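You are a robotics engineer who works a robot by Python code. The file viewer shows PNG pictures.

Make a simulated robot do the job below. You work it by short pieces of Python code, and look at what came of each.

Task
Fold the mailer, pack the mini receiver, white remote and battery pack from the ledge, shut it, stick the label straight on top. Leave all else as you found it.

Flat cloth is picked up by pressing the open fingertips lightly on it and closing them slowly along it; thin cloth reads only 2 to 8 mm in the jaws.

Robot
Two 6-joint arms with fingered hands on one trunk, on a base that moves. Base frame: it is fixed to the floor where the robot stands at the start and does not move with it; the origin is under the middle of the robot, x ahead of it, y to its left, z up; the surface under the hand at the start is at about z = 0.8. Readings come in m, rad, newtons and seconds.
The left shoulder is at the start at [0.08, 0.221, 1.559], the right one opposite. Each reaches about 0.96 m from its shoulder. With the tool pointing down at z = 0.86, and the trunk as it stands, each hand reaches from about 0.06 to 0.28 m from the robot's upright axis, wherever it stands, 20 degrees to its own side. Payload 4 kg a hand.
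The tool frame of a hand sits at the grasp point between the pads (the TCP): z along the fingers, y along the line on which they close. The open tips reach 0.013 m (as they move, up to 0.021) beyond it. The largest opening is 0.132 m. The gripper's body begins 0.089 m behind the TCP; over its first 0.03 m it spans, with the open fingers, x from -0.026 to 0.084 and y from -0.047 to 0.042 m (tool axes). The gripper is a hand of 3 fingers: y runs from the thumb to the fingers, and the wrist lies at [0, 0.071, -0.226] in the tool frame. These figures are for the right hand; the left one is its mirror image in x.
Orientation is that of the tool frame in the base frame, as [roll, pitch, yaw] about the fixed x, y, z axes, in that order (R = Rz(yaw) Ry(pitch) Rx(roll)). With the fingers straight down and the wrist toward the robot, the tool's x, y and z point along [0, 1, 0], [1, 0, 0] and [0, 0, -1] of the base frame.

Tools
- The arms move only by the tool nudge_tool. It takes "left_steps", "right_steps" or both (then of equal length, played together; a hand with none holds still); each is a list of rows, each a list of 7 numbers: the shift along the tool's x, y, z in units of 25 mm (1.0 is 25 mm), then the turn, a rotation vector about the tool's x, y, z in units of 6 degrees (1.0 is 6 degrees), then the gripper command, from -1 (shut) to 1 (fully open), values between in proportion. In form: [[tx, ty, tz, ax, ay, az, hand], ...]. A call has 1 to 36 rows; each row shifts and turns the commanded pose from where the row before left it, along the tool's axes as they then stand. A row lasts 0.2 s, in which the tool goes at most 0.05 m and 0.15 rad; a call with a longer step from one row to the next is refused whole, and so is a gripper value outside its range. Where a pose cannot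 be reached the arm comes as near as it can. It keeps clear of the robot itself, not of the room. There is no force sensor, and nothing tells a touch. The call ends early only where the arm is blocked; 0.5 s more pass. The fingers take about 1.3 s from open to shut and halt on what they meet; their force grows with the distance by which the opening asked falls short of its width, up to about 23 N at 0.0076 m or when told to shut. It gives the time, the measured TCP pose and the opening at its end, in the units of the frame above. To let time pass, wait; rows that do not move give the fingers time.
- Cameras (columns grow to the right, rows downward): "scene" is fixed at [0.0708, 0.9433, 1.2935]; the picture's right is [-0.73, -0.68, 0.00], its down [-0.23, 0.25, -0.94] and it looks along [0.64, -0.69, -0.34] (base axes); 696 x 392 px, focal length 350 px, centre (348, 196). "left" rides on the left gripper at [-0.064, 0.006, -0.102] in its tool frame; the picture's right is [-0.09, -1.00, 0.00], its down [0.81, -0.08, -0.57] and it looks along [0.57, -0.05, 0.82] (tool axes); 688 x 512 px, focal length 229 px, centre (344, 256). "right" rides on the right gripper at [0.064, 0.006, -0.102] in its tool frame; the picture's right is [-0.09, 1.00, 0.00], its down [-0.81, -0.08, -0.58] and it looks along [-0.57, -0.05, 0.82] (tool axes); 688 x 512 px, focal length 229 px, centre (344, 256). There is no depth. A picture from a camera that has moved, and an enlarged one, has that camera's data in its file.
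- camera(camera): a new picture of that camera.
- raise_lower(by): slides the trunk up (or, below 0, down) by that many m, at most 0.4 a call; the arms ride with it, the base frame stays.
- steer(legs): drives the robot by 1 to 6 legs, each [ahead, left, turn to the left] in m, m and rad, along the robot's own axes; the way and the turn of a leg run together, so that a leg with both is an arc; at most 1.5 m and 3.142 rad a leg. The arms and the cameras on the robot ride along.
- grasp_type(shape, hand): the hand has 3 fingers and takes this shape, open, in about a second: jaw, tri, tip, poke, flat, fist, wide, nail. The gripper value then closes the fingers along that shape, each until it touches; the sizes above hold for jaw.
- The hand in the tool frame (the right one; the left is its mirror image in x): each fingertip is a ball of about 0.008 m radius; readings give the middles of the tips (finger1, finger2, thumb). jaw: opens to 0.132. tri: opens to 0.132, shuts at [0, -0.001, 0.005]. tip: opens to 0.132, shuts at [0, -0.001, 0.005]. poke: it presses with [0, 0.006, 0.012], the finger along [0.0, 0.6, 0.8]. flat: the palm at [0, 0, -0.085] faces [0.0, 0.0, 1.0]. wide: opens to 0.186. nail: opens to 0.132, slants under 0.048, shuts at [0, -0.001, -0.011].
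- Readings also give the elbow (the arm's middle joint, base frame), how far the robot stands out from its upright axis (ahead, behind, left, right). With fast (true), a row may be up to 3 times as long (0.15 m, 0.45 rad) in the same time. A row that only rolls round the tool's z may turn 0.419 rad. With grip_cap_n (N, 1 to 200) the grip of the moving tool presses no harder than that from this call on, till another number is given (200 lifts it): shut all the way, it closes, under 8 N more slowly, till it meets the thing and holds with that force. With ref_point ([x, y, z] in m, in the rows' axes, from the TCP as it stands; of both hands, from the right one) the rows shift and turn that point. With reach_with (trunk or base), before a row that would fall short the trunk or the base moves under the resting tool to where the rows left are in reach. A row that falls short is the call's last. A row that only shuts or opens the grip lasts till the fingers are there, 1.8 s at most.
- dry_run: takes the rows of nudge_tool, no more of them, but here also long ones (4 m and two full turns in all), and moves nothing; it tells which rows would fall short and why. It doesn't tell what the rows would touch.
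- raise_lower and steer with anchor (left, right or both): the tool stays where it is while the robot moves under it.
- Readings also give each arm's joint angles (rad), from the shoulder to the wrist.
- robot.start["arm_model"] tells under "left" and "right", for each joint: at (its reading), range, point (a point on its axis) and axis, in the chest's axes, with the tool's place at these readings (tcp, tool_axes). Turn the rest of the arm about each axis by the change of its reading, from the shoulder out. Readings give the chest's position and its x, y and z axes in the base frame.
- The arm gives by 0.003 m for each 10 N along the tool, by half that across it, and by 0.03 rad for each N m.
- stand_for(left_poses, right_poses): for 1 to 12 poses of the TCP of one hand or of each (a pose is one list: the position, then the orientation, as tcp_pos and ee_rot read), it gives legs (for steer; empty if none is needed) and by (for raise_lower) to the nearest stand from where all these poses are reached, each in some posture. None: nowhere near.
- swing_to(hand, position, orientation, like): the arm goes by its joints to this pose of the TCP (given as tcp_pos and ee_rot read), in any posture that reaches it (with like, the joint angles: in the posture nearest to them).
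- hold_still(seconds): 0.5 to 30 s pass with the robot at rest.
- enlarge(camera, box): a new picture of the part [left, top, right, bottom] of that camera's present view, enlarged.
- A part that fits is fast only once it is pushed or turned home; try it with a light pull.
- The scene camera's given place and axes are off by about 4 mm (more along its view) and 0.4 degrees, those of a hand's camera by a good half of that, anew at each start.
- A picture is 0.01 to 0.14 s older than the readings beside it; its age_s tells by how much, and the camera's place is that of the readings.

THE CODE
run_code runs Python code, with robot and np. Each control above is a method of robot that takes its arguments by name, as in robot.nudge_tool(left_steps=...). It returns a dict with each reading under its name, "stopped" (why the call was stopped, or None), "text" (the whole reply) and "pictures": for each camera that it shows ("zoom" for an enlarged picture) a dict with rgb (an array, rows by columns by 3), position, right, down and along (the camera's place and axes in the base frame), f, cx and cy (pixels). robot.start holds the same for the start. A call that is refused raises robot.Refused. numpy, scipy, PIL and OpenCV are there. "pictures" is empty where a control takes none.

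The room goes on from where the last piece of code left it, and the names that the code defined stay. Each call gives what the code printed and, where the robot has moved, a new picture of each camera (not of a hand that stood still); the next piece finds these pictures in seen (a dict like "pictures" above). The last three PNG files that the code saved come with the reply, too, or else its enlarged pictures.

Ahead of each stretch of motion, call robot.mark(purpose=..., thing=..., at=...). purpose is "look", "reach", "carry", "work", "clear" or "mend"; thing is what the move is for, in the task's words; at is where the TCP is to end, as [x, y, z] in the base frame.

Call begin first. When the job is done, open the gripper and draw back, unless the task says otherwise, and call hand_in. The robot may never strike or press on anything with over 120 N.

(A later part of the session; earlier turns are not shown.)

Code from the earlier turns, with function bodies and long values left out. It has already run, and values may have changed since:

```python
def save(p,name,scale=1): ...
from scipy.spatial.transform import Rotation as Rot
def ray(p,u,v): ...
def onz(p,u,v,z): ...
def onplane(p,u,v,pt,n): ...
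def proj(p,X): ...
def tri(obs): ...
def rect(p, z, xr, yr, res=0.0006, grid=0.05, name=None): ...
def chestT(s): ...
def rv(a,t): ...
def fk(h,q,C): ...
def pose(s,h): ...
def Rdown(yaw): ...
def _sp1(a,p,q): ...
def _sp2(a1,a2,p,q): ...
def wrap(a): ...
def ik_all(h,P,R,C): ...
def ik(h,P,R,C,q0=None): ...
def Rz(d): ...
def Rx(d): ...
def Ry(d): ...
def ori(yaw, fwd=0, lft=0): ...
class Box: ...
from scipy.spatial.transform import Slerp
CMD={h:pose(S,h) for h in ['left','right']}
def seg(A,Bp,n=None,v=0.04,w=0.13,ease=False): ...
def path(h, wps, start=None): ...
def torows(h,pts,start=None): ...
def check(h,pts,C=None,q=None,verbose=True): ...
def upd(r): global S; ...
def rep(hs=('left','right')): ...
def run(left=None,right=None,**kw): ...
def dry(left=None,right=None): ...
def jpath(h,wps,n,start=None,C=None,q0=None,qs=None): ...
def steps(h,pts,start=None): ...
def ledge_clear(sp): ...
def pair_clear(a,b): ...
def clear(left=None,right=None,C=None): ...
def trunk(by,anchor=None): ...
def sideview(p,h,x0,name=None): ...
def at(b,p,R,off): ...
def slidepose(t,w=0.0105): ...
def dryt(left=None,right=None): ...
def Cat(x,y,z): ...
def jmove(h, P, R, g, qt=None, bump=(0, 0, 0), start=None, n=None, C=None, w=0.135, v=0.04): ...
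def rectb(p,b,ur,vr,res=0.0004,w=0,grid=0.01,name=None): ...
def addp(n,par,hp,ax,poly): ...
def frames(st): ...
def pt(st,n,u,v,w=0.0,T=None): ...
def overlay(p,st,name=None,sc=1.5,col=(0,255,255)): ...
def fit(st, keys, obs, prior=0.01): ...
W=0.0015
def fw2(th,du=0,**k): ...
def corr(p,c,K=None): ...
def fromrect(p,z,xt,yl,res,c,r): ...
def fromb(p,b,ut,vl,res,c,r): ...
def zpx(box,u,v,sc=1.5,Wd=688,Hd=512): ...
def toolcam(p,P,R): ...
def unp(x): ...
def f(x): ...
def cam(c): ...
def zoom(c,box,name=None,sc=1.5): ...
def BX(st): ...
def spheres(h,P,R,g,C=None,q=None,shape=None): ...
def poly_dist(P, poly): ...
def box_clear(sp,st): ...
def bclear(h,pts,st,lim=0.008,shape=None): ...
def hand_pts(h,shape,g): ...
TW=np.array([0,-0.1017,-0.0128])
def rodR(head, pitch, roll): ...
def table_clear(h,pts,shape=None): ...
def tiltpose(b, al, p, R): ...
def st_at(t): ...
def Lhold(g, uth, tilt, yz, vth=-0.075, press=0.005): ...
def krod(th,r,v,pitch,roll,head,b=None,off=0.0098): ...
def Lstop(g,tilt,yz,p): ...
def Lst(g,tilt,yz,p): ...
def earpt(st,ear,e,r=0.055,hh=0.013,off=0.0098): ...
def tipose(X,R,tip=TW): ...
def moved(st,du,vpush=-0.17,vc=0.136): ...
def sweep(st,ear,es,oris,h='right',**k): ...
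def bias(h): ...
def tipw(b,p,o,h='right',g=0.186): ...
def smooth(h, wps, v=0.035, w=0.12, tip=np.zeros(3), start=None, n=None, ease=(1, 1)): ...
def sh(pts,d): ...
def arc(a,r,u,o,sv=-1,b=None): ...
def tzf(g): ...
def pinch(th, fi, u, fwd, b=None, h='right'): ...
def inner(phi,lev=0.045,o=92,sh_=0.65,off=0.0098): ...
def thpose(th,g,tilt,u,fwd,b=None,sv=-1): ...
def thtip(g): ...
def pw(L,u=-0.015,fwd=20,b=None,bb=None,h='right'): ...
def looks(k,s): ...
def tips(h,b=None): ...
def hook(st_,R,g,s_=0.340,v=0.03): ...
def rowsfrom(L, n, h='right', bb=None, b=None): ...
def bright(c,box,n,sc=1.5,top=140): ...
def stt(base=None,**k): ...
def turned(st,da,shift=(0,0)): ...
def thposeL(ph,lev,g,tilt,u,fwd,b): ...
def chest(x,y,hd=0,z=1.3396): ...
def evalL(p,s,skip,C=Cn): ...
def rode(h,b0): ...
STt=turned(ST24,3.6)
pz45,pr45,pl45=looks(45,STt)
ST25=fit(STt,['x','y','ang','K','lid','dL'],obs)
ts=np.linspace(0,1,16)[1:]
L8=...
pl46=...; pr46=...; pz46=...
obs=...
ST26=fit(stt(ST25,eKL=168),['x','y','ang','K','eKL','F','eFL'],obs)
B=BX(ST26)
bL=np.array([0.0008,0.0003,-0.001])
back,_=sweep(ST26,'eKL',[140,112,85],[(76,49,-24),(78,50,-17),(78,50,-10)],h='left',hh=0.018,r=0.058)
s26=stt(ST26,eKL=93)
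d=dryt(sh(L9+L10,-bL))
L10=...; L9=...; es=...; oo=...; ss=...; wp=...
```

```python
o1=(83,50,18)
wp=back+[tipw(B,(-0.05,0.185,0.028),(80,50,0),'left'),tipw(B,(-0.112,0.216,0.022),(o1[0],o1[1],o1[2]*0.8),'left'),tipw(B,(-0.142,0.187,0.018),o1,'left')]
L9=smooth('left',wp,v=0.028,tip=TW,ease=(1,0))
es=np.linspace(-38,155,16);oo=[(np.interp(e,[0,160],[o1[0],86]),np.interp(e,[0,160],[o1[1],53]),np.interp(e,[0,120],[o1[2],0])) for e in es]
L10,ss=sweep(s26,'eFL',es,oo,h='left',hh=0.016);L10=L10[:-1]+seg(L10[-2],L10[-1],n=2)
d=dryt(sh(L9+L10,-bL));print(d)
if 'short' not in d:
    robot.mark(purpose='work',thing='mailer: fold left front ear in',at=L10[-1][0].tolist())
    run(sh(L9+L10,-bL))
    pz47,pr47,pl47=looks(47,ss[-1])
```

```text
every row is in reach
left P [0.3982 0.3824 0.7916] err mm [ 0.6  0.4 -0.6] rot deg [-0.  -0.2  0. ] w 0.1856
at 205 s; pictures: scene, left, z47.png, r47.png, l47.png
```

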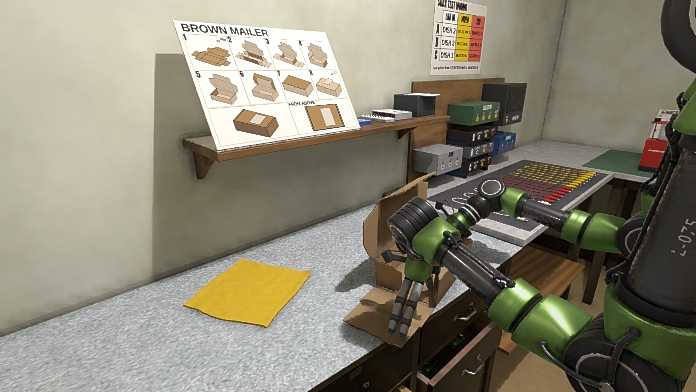

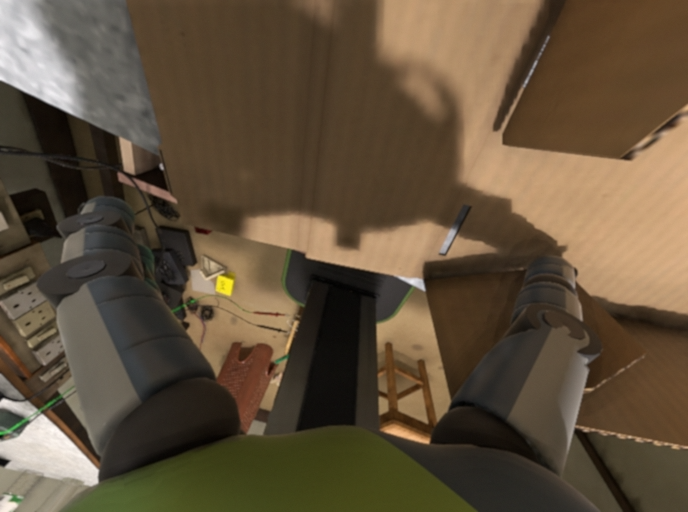

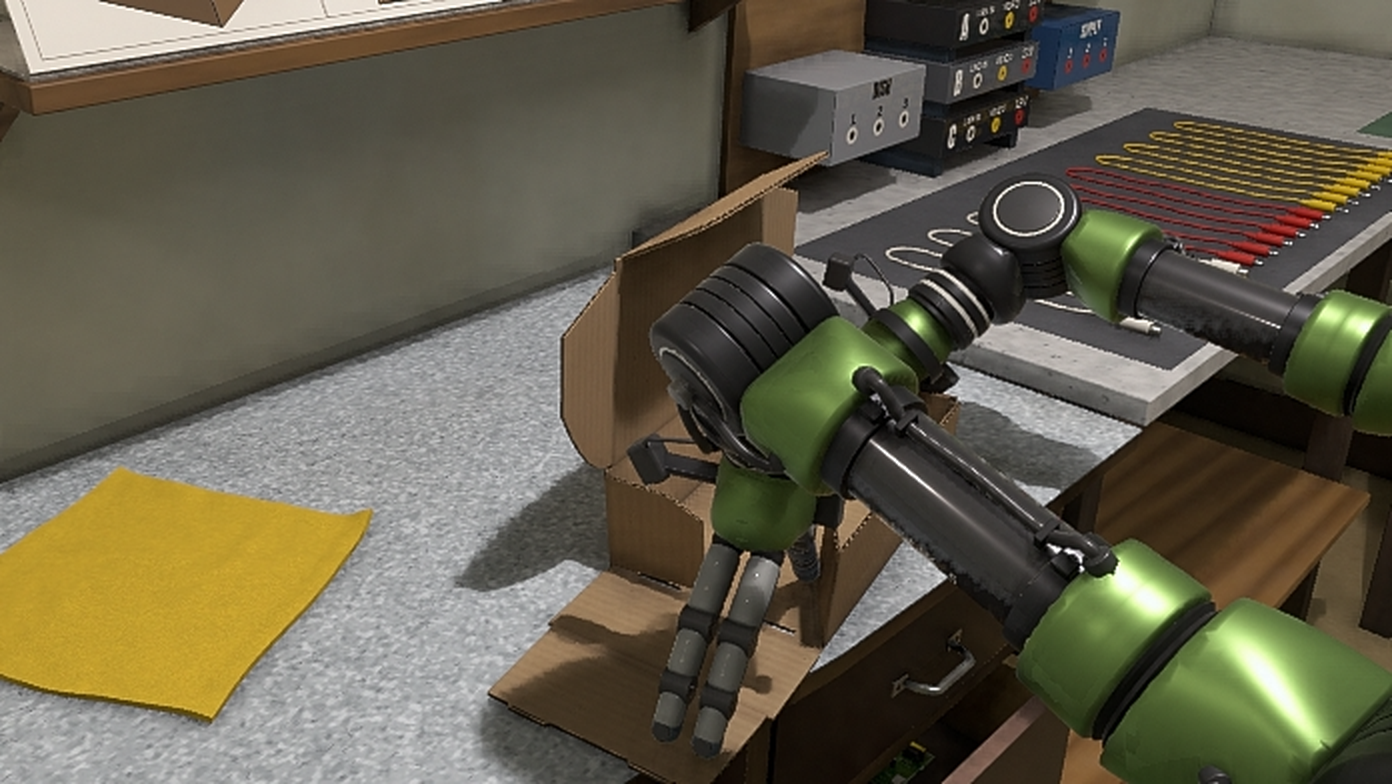

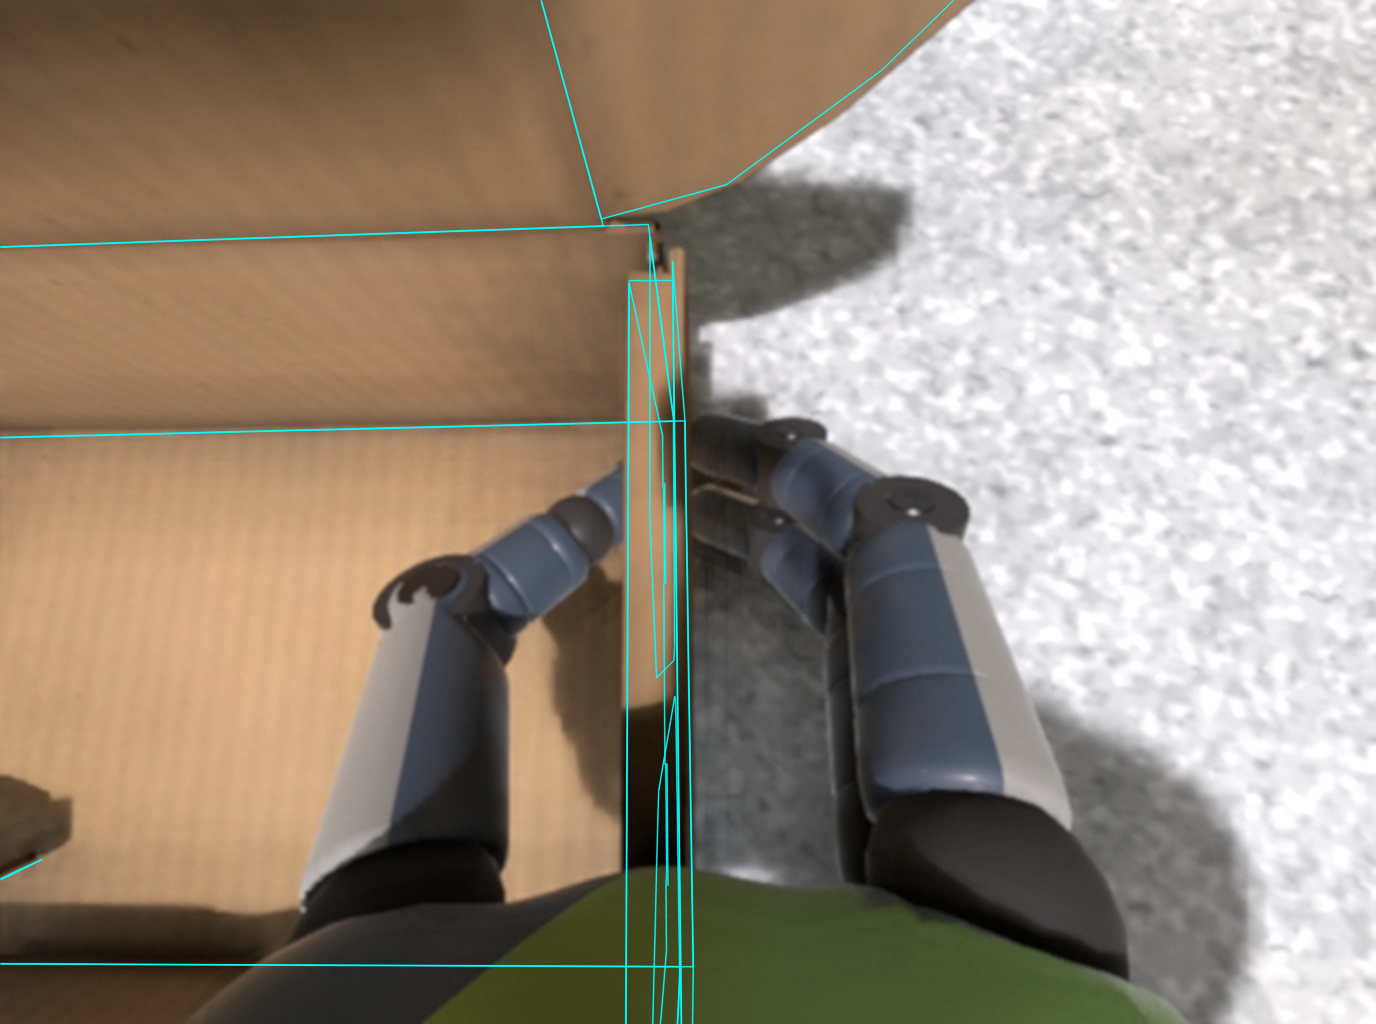

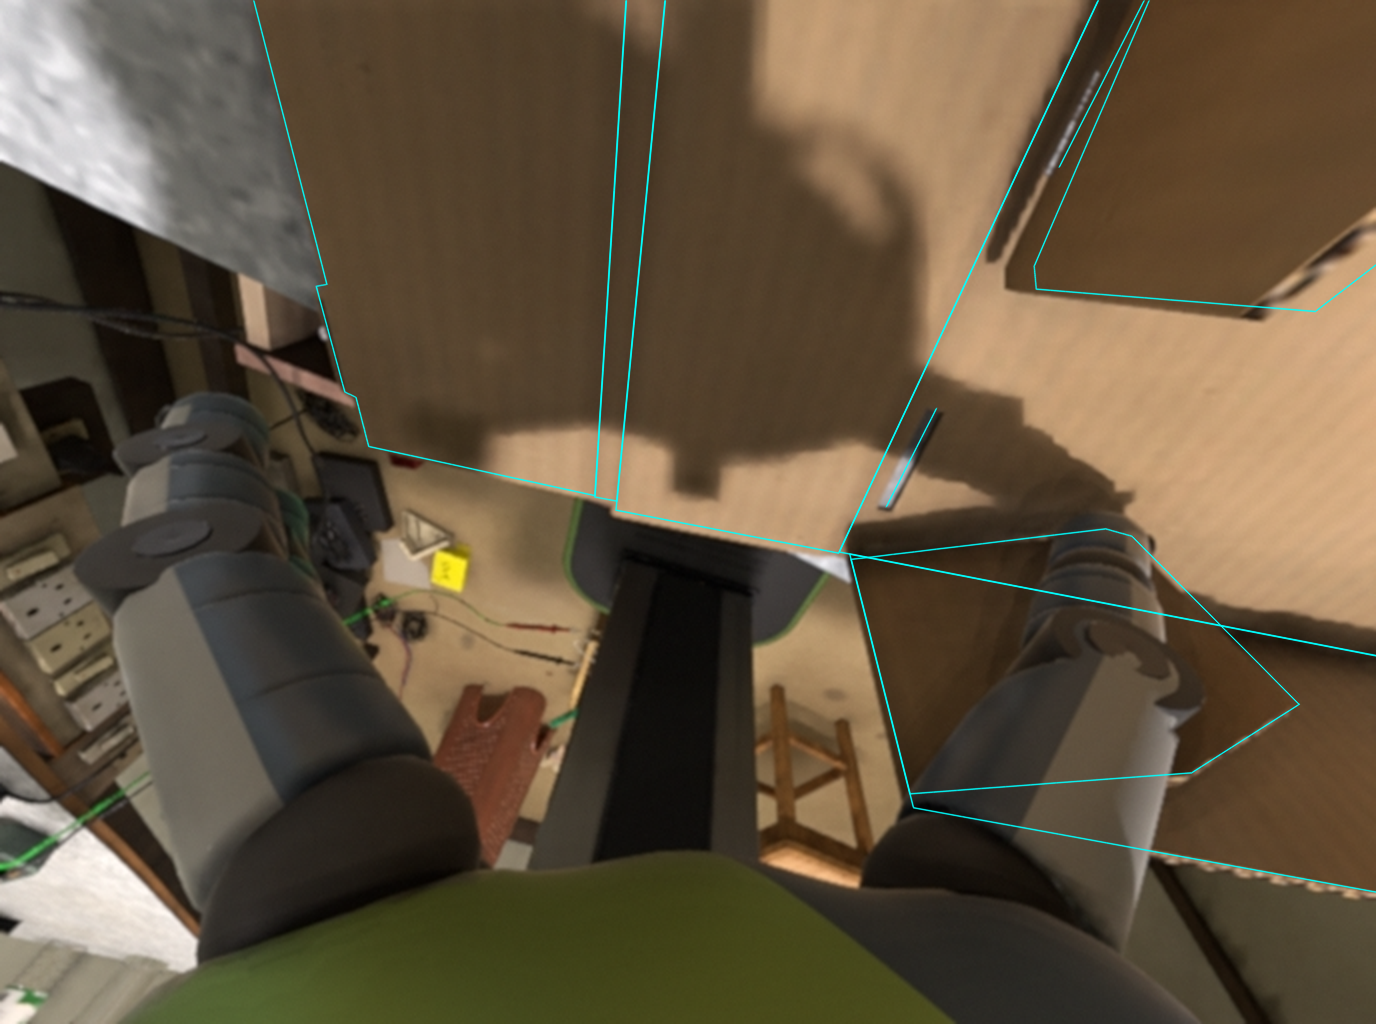

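```python
obs=[(pl47,2,'iL',(-0.071,0.274,W),(368,447)),(pl47,2,'base',(-0.025,0.1165,W),(937,411)),(pl47,2,'base',(-0.056,0.1165,W),(886,509)),(pl47,2,'oL',(-0.077,0.196,W),(614,516)),
(pr47,2,'oR',(0.077,-0.196,0),(678,249)),(pr47,2,'K',(0.1495,-0.1195,0),(657,223)),(pr47,2,'base',((0.075,0.1,W),(0.075,-0.1,W)),(20,431)),(pr47,2,'oR',((-0.077,-0.196,-W),(0.077,-0.196,-W)),(684,860)),
(pz47,2,'iL',(0.071,0.274,W),(488,694)),(pl47,2,'eKL',(0.1315,0.192,0),(1258,317)),(pl47,2,'eFL',(-0.1315,0.192,0),(1290,712)),(pl47,2,'F',((-0.1495,0.1,0),(-0.1495,-0.1,0)),(1300,882)),(pz47,2,'lid',(0.298,0.109,W),(617,260)),(pz47,2,'K',(0.1495,0.1195,0),(606,470))]
ST27=fit(stt(ST26,eKL=88,eFL=155),['x','y','ang','K','lid','eKL','F','eFL'],obs);B=BX(ST27);s27=stt(ST27,eFL=84)
bL=np.array([0.0007,0.0004,-0.0007])
more,_=sweep(ST27,'eFL',[164],[(86,53,0)],h='left',hh=0.016)
back,_=sweep(ST27,'eFL',[130,100,72],[(84,52,2),(82,51,4),(80,50,6)],h='left',hh=0.018,r=0.056)
T_=lambda p,o:tipw(B,p,o,'left')
wp=back+[T_((-0.048,0.22,0.026),(79,48,8)),T_((-0.060,0.285,0.018),(79,46,8)),T_((-0.061,0.298,-0.004),(79,46,8)),T_((-0.057,0.278,-0.032),(79,46,8)),T_((-0.056,0.260,-0.036),(79,46,8)),T_((-0.056,0.257,-0.01),(79,46,8)),T_((-0.055,0.254,0.010),(79,46,8))]
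L11=more+smooth('left',wp,v=0.022,tip=TW,start=more[0])
check('left',L11)
for p in L11[8:]:
    sp=spheres('left',*p);X=sp[25,:3];print(B.inv(X).round(3),'edge gap %.0f'%((0.396+0.16*(X[1]-0.44)-X[0]-0.008)*1000),'fingers',sp[7,:3].round(3),sp[16,:3].round(3))
d=dryt(sh(L11,-bL));print(d)
if 'short' not in d:
    robot.mark(purpose='reach',thing='mailer: under the left side panel',at=L11[-1][0].tolist())
    run(sh(L11,-bL))
    pz48,pr48,pl48=looks(48,stt(s27,oL=19))
```

```text
{'x': 0.4766, 'y': 0.2153, 'ang': 8.3, 'K': 85.1, 'lid': 3.7, 'eKL': 89.8, 'F': 84.7, 'eFL': 156.7} res mm [0.4 1.2 1.3 1.5 1.2 1.2 2.3 1.3 0.6 0.8 0.7 0.3 1.6 1.9]
left rows 19 min margin 0.14 at 12 max dq 0.08 q end [ 0.43 -0.16  0.    1.93  0.73 -1.78  1.5 ]
[-0.046  0.212  0.025] edge gap -16 fingers [0.365 0.619 0.808] [0.342 0.613 0.806]
[-0.051  0.233  0.025] edge gap -5 fingers [0.357 0.639 0.806] [0.334 0.633 0.803]
[-0.055  0.256  0.023] edge gap 6 fingers [0.35  0.661 0.802] [0.326 0.655 0.799]
[-0.059  0.276  0.02 ] edge gap 16 fingers [0.343 0.681 0.796] [0.32  0.675 0.794]
[-0.06   0.291  0.012] edge gap 22 fingers [0.339 0.695 0.787] [0.316 0.69  0.784]
[-0.061  0.298 -0.009] edge gap 24 fingers [0.338 0.701 0.766] [0.315 0.696 0.764]
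[-0.058  0.285 -0.028] edge gap 18 fingers [0.343 0.689 0.747] [0.32  0.684 0.745]
[-0.056  0.265 -0.036] edge gap 10 fingers [0.348 0.669 0.739] [0.324 0.664 0.737]
[-0.056  0.258 -0.025] edge gap 8 fingers [0.349 0.663 0.75 ] [0.325 0.657 0.748]
[-0.056  0.256 -0.001] edge gap 7 fingers [0.349 0.661 0.774] [0.326 0.655 0.772]
[-0.055  0.254  0.009] edge gap 5 fingers [0.35  0.659 0.784] [0.327 0.654 0.782]
every row is in reach
left P [0.3643 0.5575 0.7721] err mm [ 1.7  0.1 -1.3] rot deg [0.1 0.  0. ] w 0.1856
at 209 s; pictures: scene, left, z48.png, r48.png, l48.png
```

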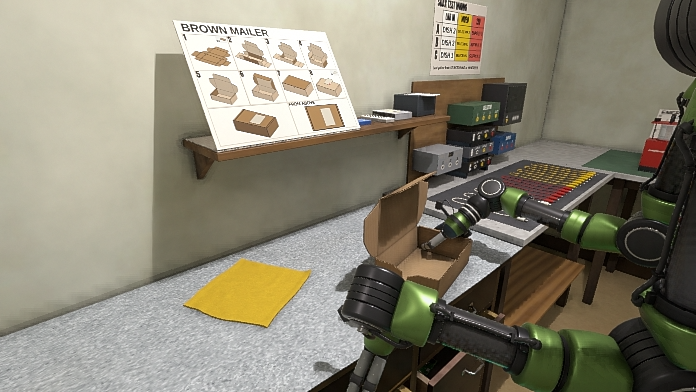

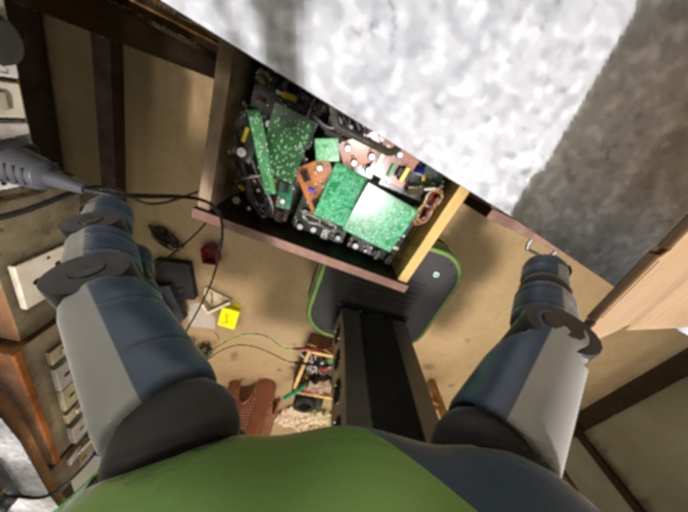

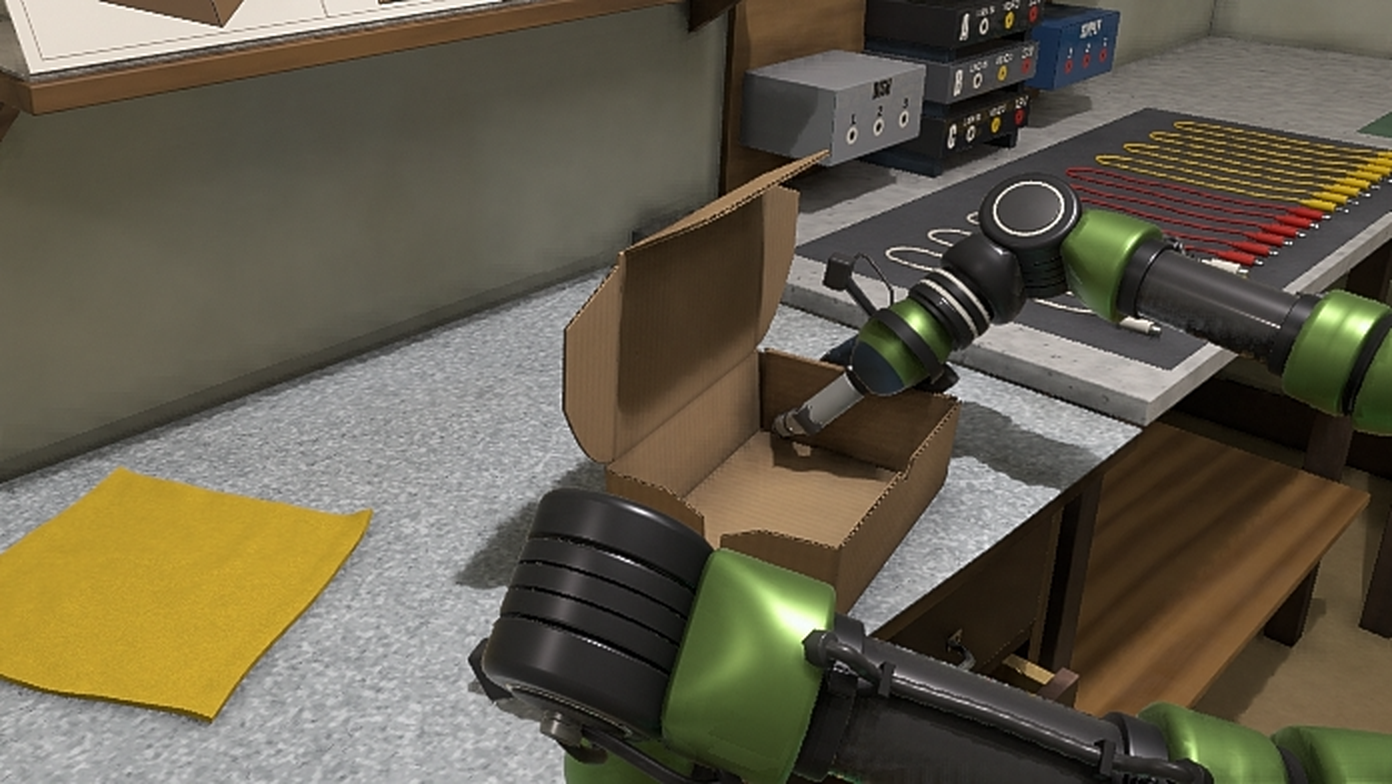

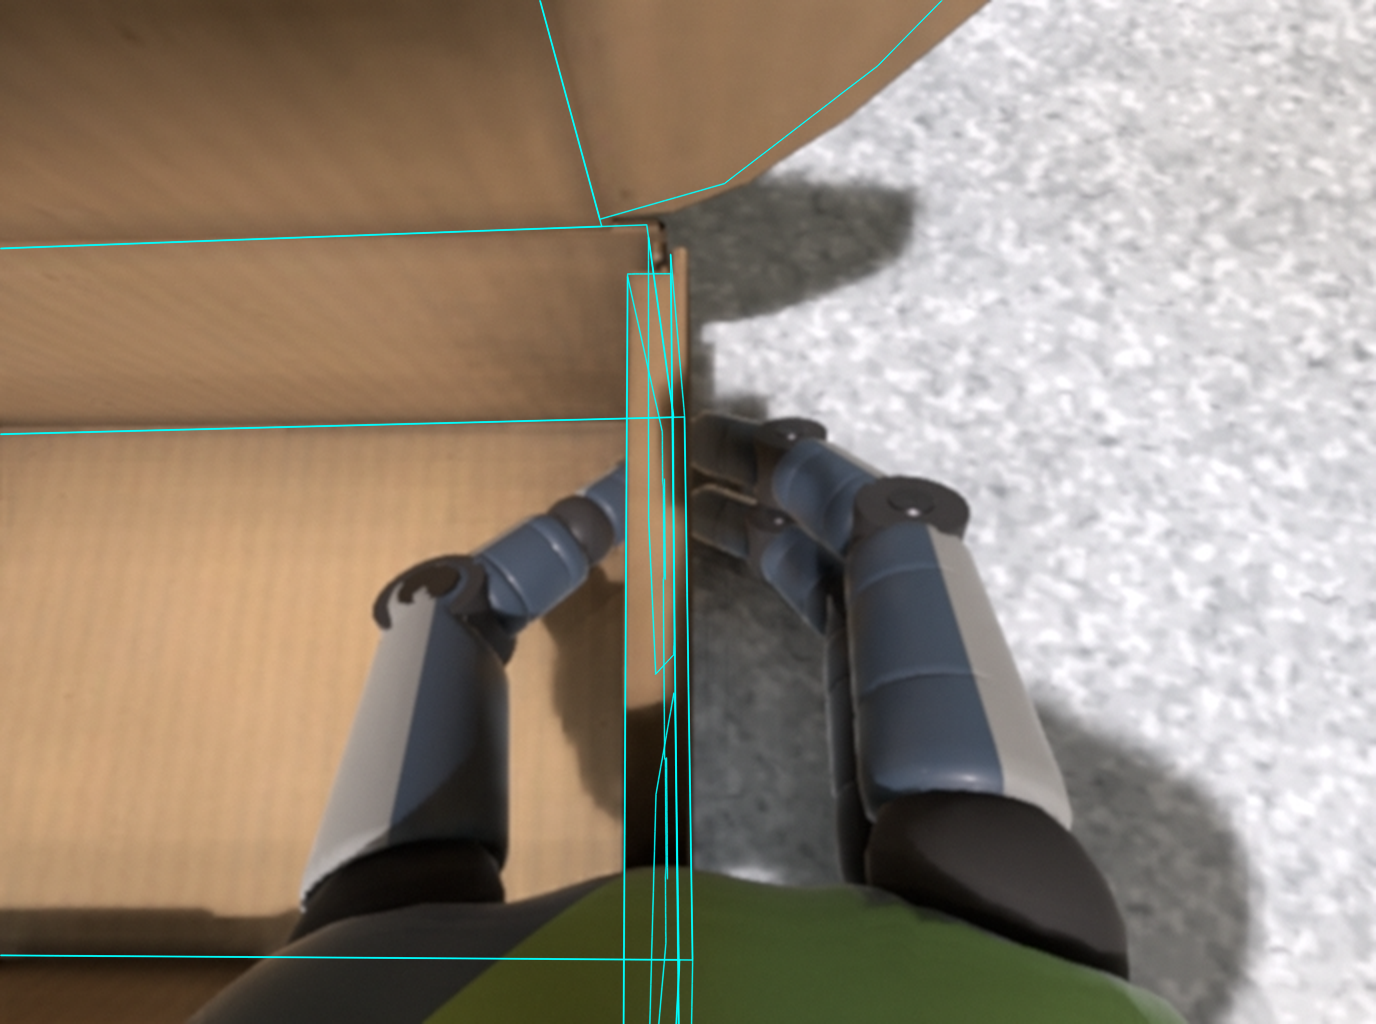

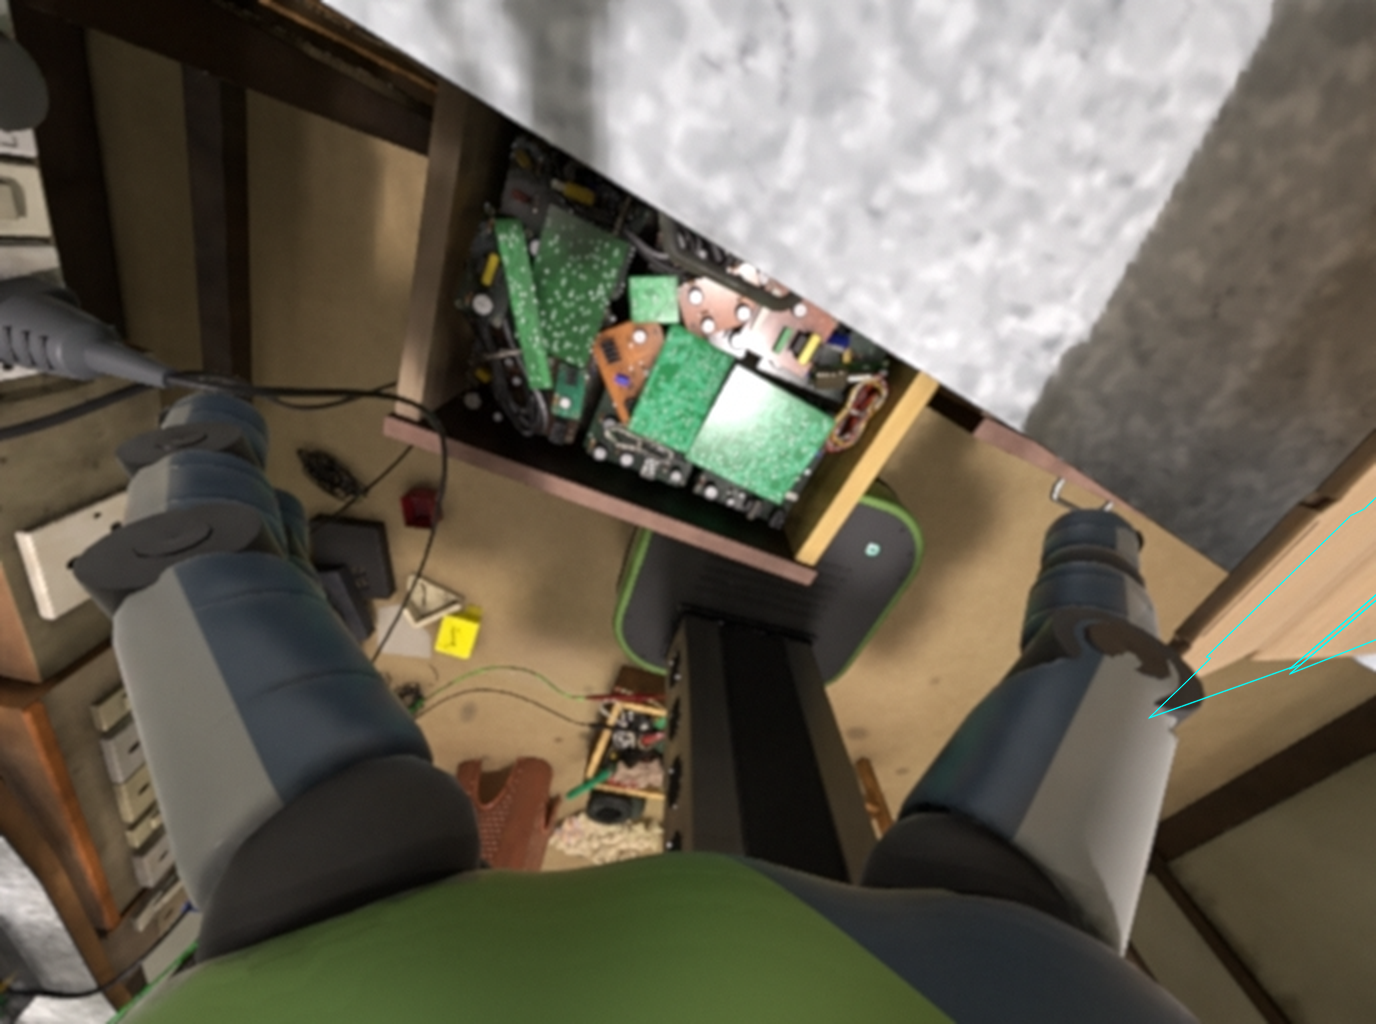

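```python
import inspect
s28=stt(s27,oL=17) if 'oL' in s27 else s27
print(s28)
z,r,l=looks(28,s28)
```

```text
{'x': np.float64(0.47655073313702817), 'y': np.float64(0.21526687892782853), 'ang': np.float64(8.255080061073185), 'F': np.float64(84.7328960811912), 'eFL': 84, 'eFR': 90, 'K': np.float64(85.06777192734545), 'lid': np.float64(3.724893201768083), 'dR': np.float64(0.8128110215120063), 'eKR': 90, 'z': 0, 'pitch': 0, 'roll': 0, 'eKL': np.float64(89.78718839573648), 'tuck': np.float64(58.40558015947063), 'dL': np.float64(-0.7701031329754874), 'oR': np.float64(89.65137529353512), 'sR': 88, 'iR': 92}
at 209 s; pictures: z28.png, r28.png, l28.png
```

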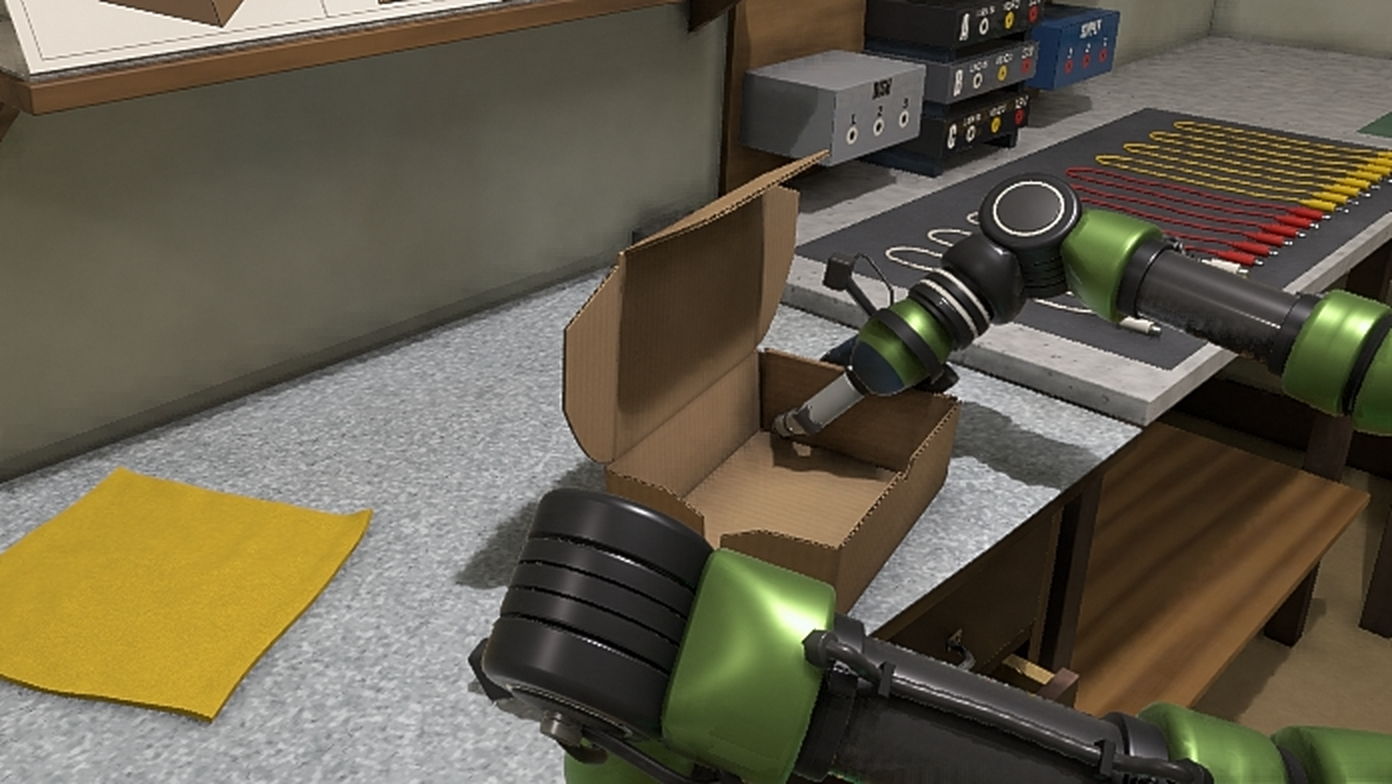

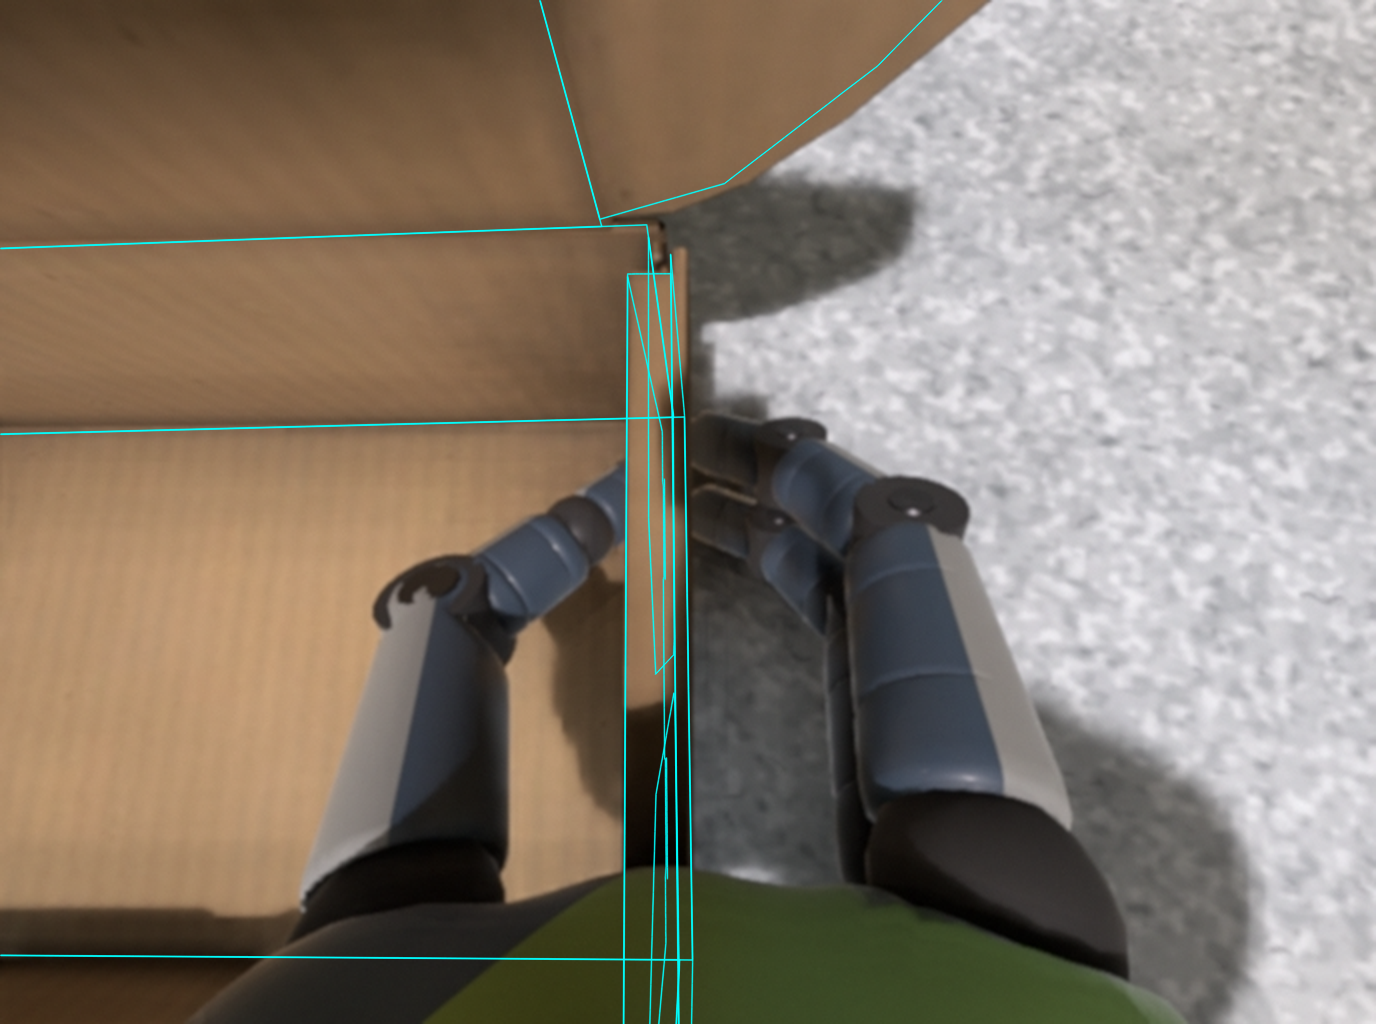

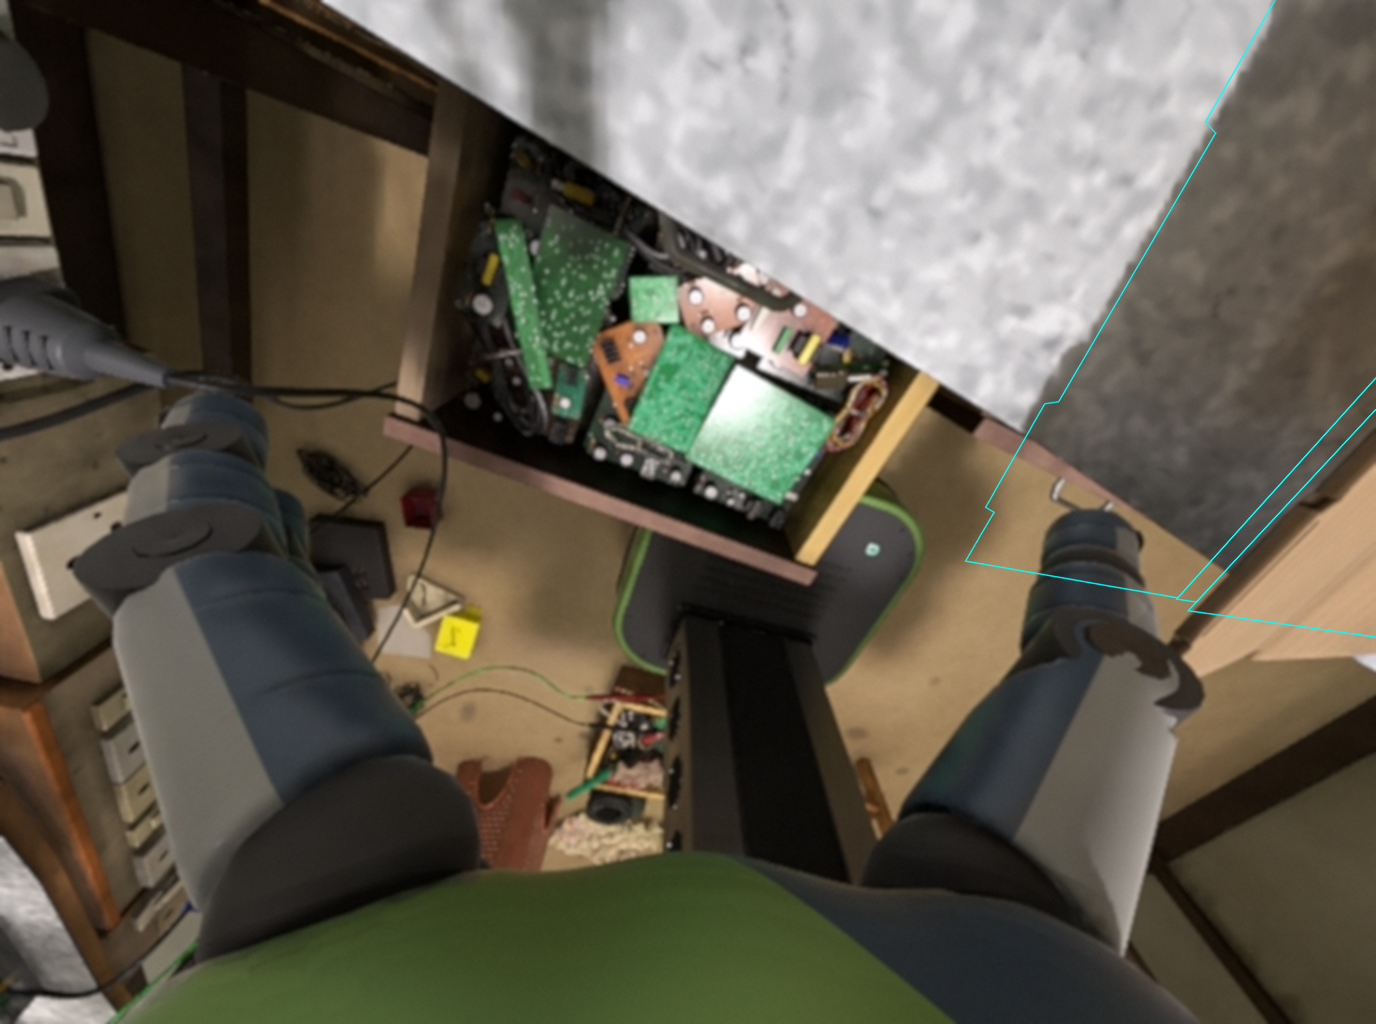

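```python
import linecache
B=BX(ST27)
tips('left');tips('right')
RA=thposeL(124,0.047,0.186,9,0.03,26,B)[1];RB=thposeL(166,0.045,0.057,32,0.042,38,B)[1]
slA=Slerp([0,1],Rot.from_matrix([CMD['left'][1],RA]));print(np.degrees(Rot.from_matrix(CMD['left'][1].T@RA).magnitude()),np.degrees(Rot.from_matrix(RA.T@RB).magnitude()))
def arcL(a,r,u,t):
    a=np.radians(a);R=slA(t).as_matrix();return (B.p(u,0.123+r*np.cos(a),-0.0015+r*np.sin(a))-R@TW,R,0.186)
wp=[arcL(15,0.123,-0.052,0.03),arcL(30,0.119,-0.040,0.14),arcL(45,0.118,-0.022,0.3),arcL(60,0.119,-0.002,0.48),arcL(75,0.120,0.014,0.68),arcL(88,0.121,0.024,0.85),arcL(100,0.122,0.03,1.0)]
LA=smooth('left',sh(wp,-bL),v=0.02,tip=TW,ease=(1,0))
slB=Slerp([0,1],Rot.from_matrix([RA,RB]));LB=[]
for t in np.linspace(0,1,14)[1:]:
    ph=124+42*t;g=0.186-0.129*t;R=slB(t).as_matrix();v_,w_=inner(ph,0.046-0.001*t)
    LB.append((B.p(0.03+0.012*t,-v_,w_)-R@thtip(g)-bL,R,g))
check('left',LA);check('left',LA+LB);table_clear('left',LA[1:]+LB);clear(LA+LB)
for p in LA[::2]+LA[-1:]+LB[::2]:
    sp=spheres('left',*p);print(B.inv(sp[25,:3]).round(3),'knuckle',B.inv(sp[29,:3]).round(3),'fingers',B.inv(sp[7,:3]).round(3),B.inv(sp[16,:3]).round(3))
bclear('left',sh(LA[-1:],bL),stt(s27,oL=91,sL=22,iL=12),lim=0.03)
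bclear('left',sh(LB[-1:],bL),stt(s27,oL=91,sL=60,iL=10),lim=0.03)
print(dryt(LA+LB))
```

```text
left 0.1856 [[-0.0604, 0.4573, 0.0082], [-0.0844, 0.4557, 0.0059], [-0.0547, 0.2512, 0.0128]]
right 0.0098 [[0.0591, -0.1317, 0.0243], [0.0427, -0.1308, 0.0074], [0.0481, -0.1105, 0.0168]]
22.17609532956563 25.904819455893573
left rows 12 min margin 0.21 at 1 max dq 0.07 q end [ 0.04 -0.09  0.    2.05  0.79 -1.41  1.64]
left rows 25 min margin 0.21 at 1 max dq 0.07 q end [-0.11 -0.2   0.    1.9   1.23 -0.87  1.33]
left table clear 29mm row0 sph25
clear ledgeL,ledgeR,pair,zL,zR [0.251 0.258 0.151 0.783 0.765] at [11  0 24  0  0]
[-0.055  0.249  0.018] knuckle [-0.062  0.277  0.058] fingers [-0.061  0.452  0.016] [-0.085  0.45   0.014]
[-0.045  0.231  0.05 ] knuckle [-0.053  0.26   0.09 ] fingers [-0.05   0.434  0.045] [-0.073  0.432  0.042]
[-0.026  0.211  0.077] knuckle [-0.036  0.24   0.116] fingers [-0.029  0.414  0.068] [-0.053  0.412  0.064]
[-0.006  0.186  0.099] knuckle [-0.018  0.217  0.136] fingers [-0.005  0.389  0.085] [-0.028  0.388  0.079]
[0.013 0.156 0.114] knuckle [-0.002  0.188  0.149] fingers [0.017 0.358 0.095] [-0.006  0.357  0.087]
[0.025 0.12  0.119] knuckle [0.009 0.153 0.152] fingers [0.034 0.322 0.095] [0.012 0.321 0.086]
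[0.03  0.102 0.119] knuckle [0.012 0.135 0.15 ] fingers [0.04  0.303 0.092] [0.019 0.301 0.082]
[0.03  0.097 0.121] knuckle [0.01  0.128 0.155] fingers [0.04  0.288 0.091] [0.019 0.286 0.08 ]
[0.031 0.093 0.119] knuckle [0.009 0.119 0.155] fingers [0.041 0.262 0.082] [0.019 0.259 0.071]
[0.034 0.088 0.115] knuckle [0.009 0.112 0.15 ] fingers [0.043 0.236 0.073] [0.022 0.232 0.062]
[0.036 0.083 0.111] knuckle [0.009 0.1   0.149] fingers [0.045 0.21  0.068] [0.024 0.205 0.056]
[0.038 0.079 0.106] knuckle [0.01  0.09  0.146] fingers [0.047 0.185 0.064] [0.027 0.18  0.052]
[0.04  0.076 0.102] knuckle [0.012 0.082 0.142] fingers [0.049 0.162 0.063] [0.029 0.155 0.051]
[0.042 0.073 0.097] knuckle [0.014 0.074 0.138] fingers [0.051 0.14  0.064] [0.032 0.132 0.051]
left near: {'iL': '-3mm row0 sph33'}
left near: {'K': '27mm row0 sph15', 'eFL': '27mm row0 sph18', 'eKL': '3mm row0 sph16', 'dL': '27mm row0 sph7', 'oL': '1mm row0 sph16', 'sL': '11mm row0 sph7', 'iL': '-3mm row0 sph25'}
every row is in reach
at 209 s; pictures: scene
```

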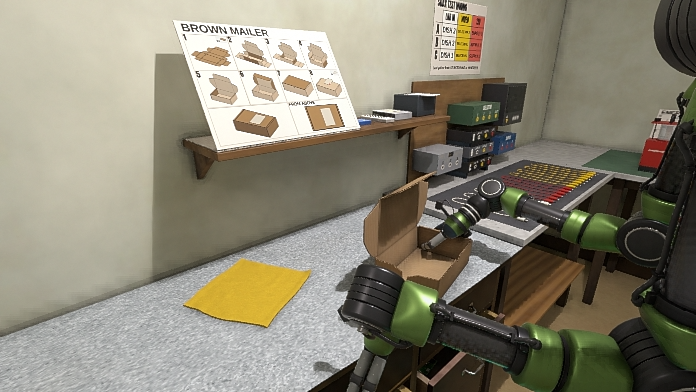

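```python
robot.mark(purpose='work',thing='mailer: raise the left side wall and fold its inner wall over',at=LB[-1][0].tolist())
run(LA+LB,grip_cap_n=23)
s=stt(s27,oL=91,sL=60,iL=10,eFL=90)
pz49,pr49,pl49=looks(49,s);tips('left');tips('right')
```

```text
left P [0.5008 0.3264 0.8561] err mm [ 1.5 -0.  -1.3] rot deg [-0.3  0.1 -0. ] w 0.0621
left 0.0621 [[0.0532, 0.1386, 0.0623], [0.0335, 0.1326, 0.0494], [0.0422, 0.0701, 0.0988]]
right 0.01 [[0.059, -0.1317, 0.0242], [0.0427, -0.1308, 0.0073], [0.0481, -0.1105, 0.0166]]
at 216 s; pictures: scene, left, z49.png, r49.png, l49.png
```

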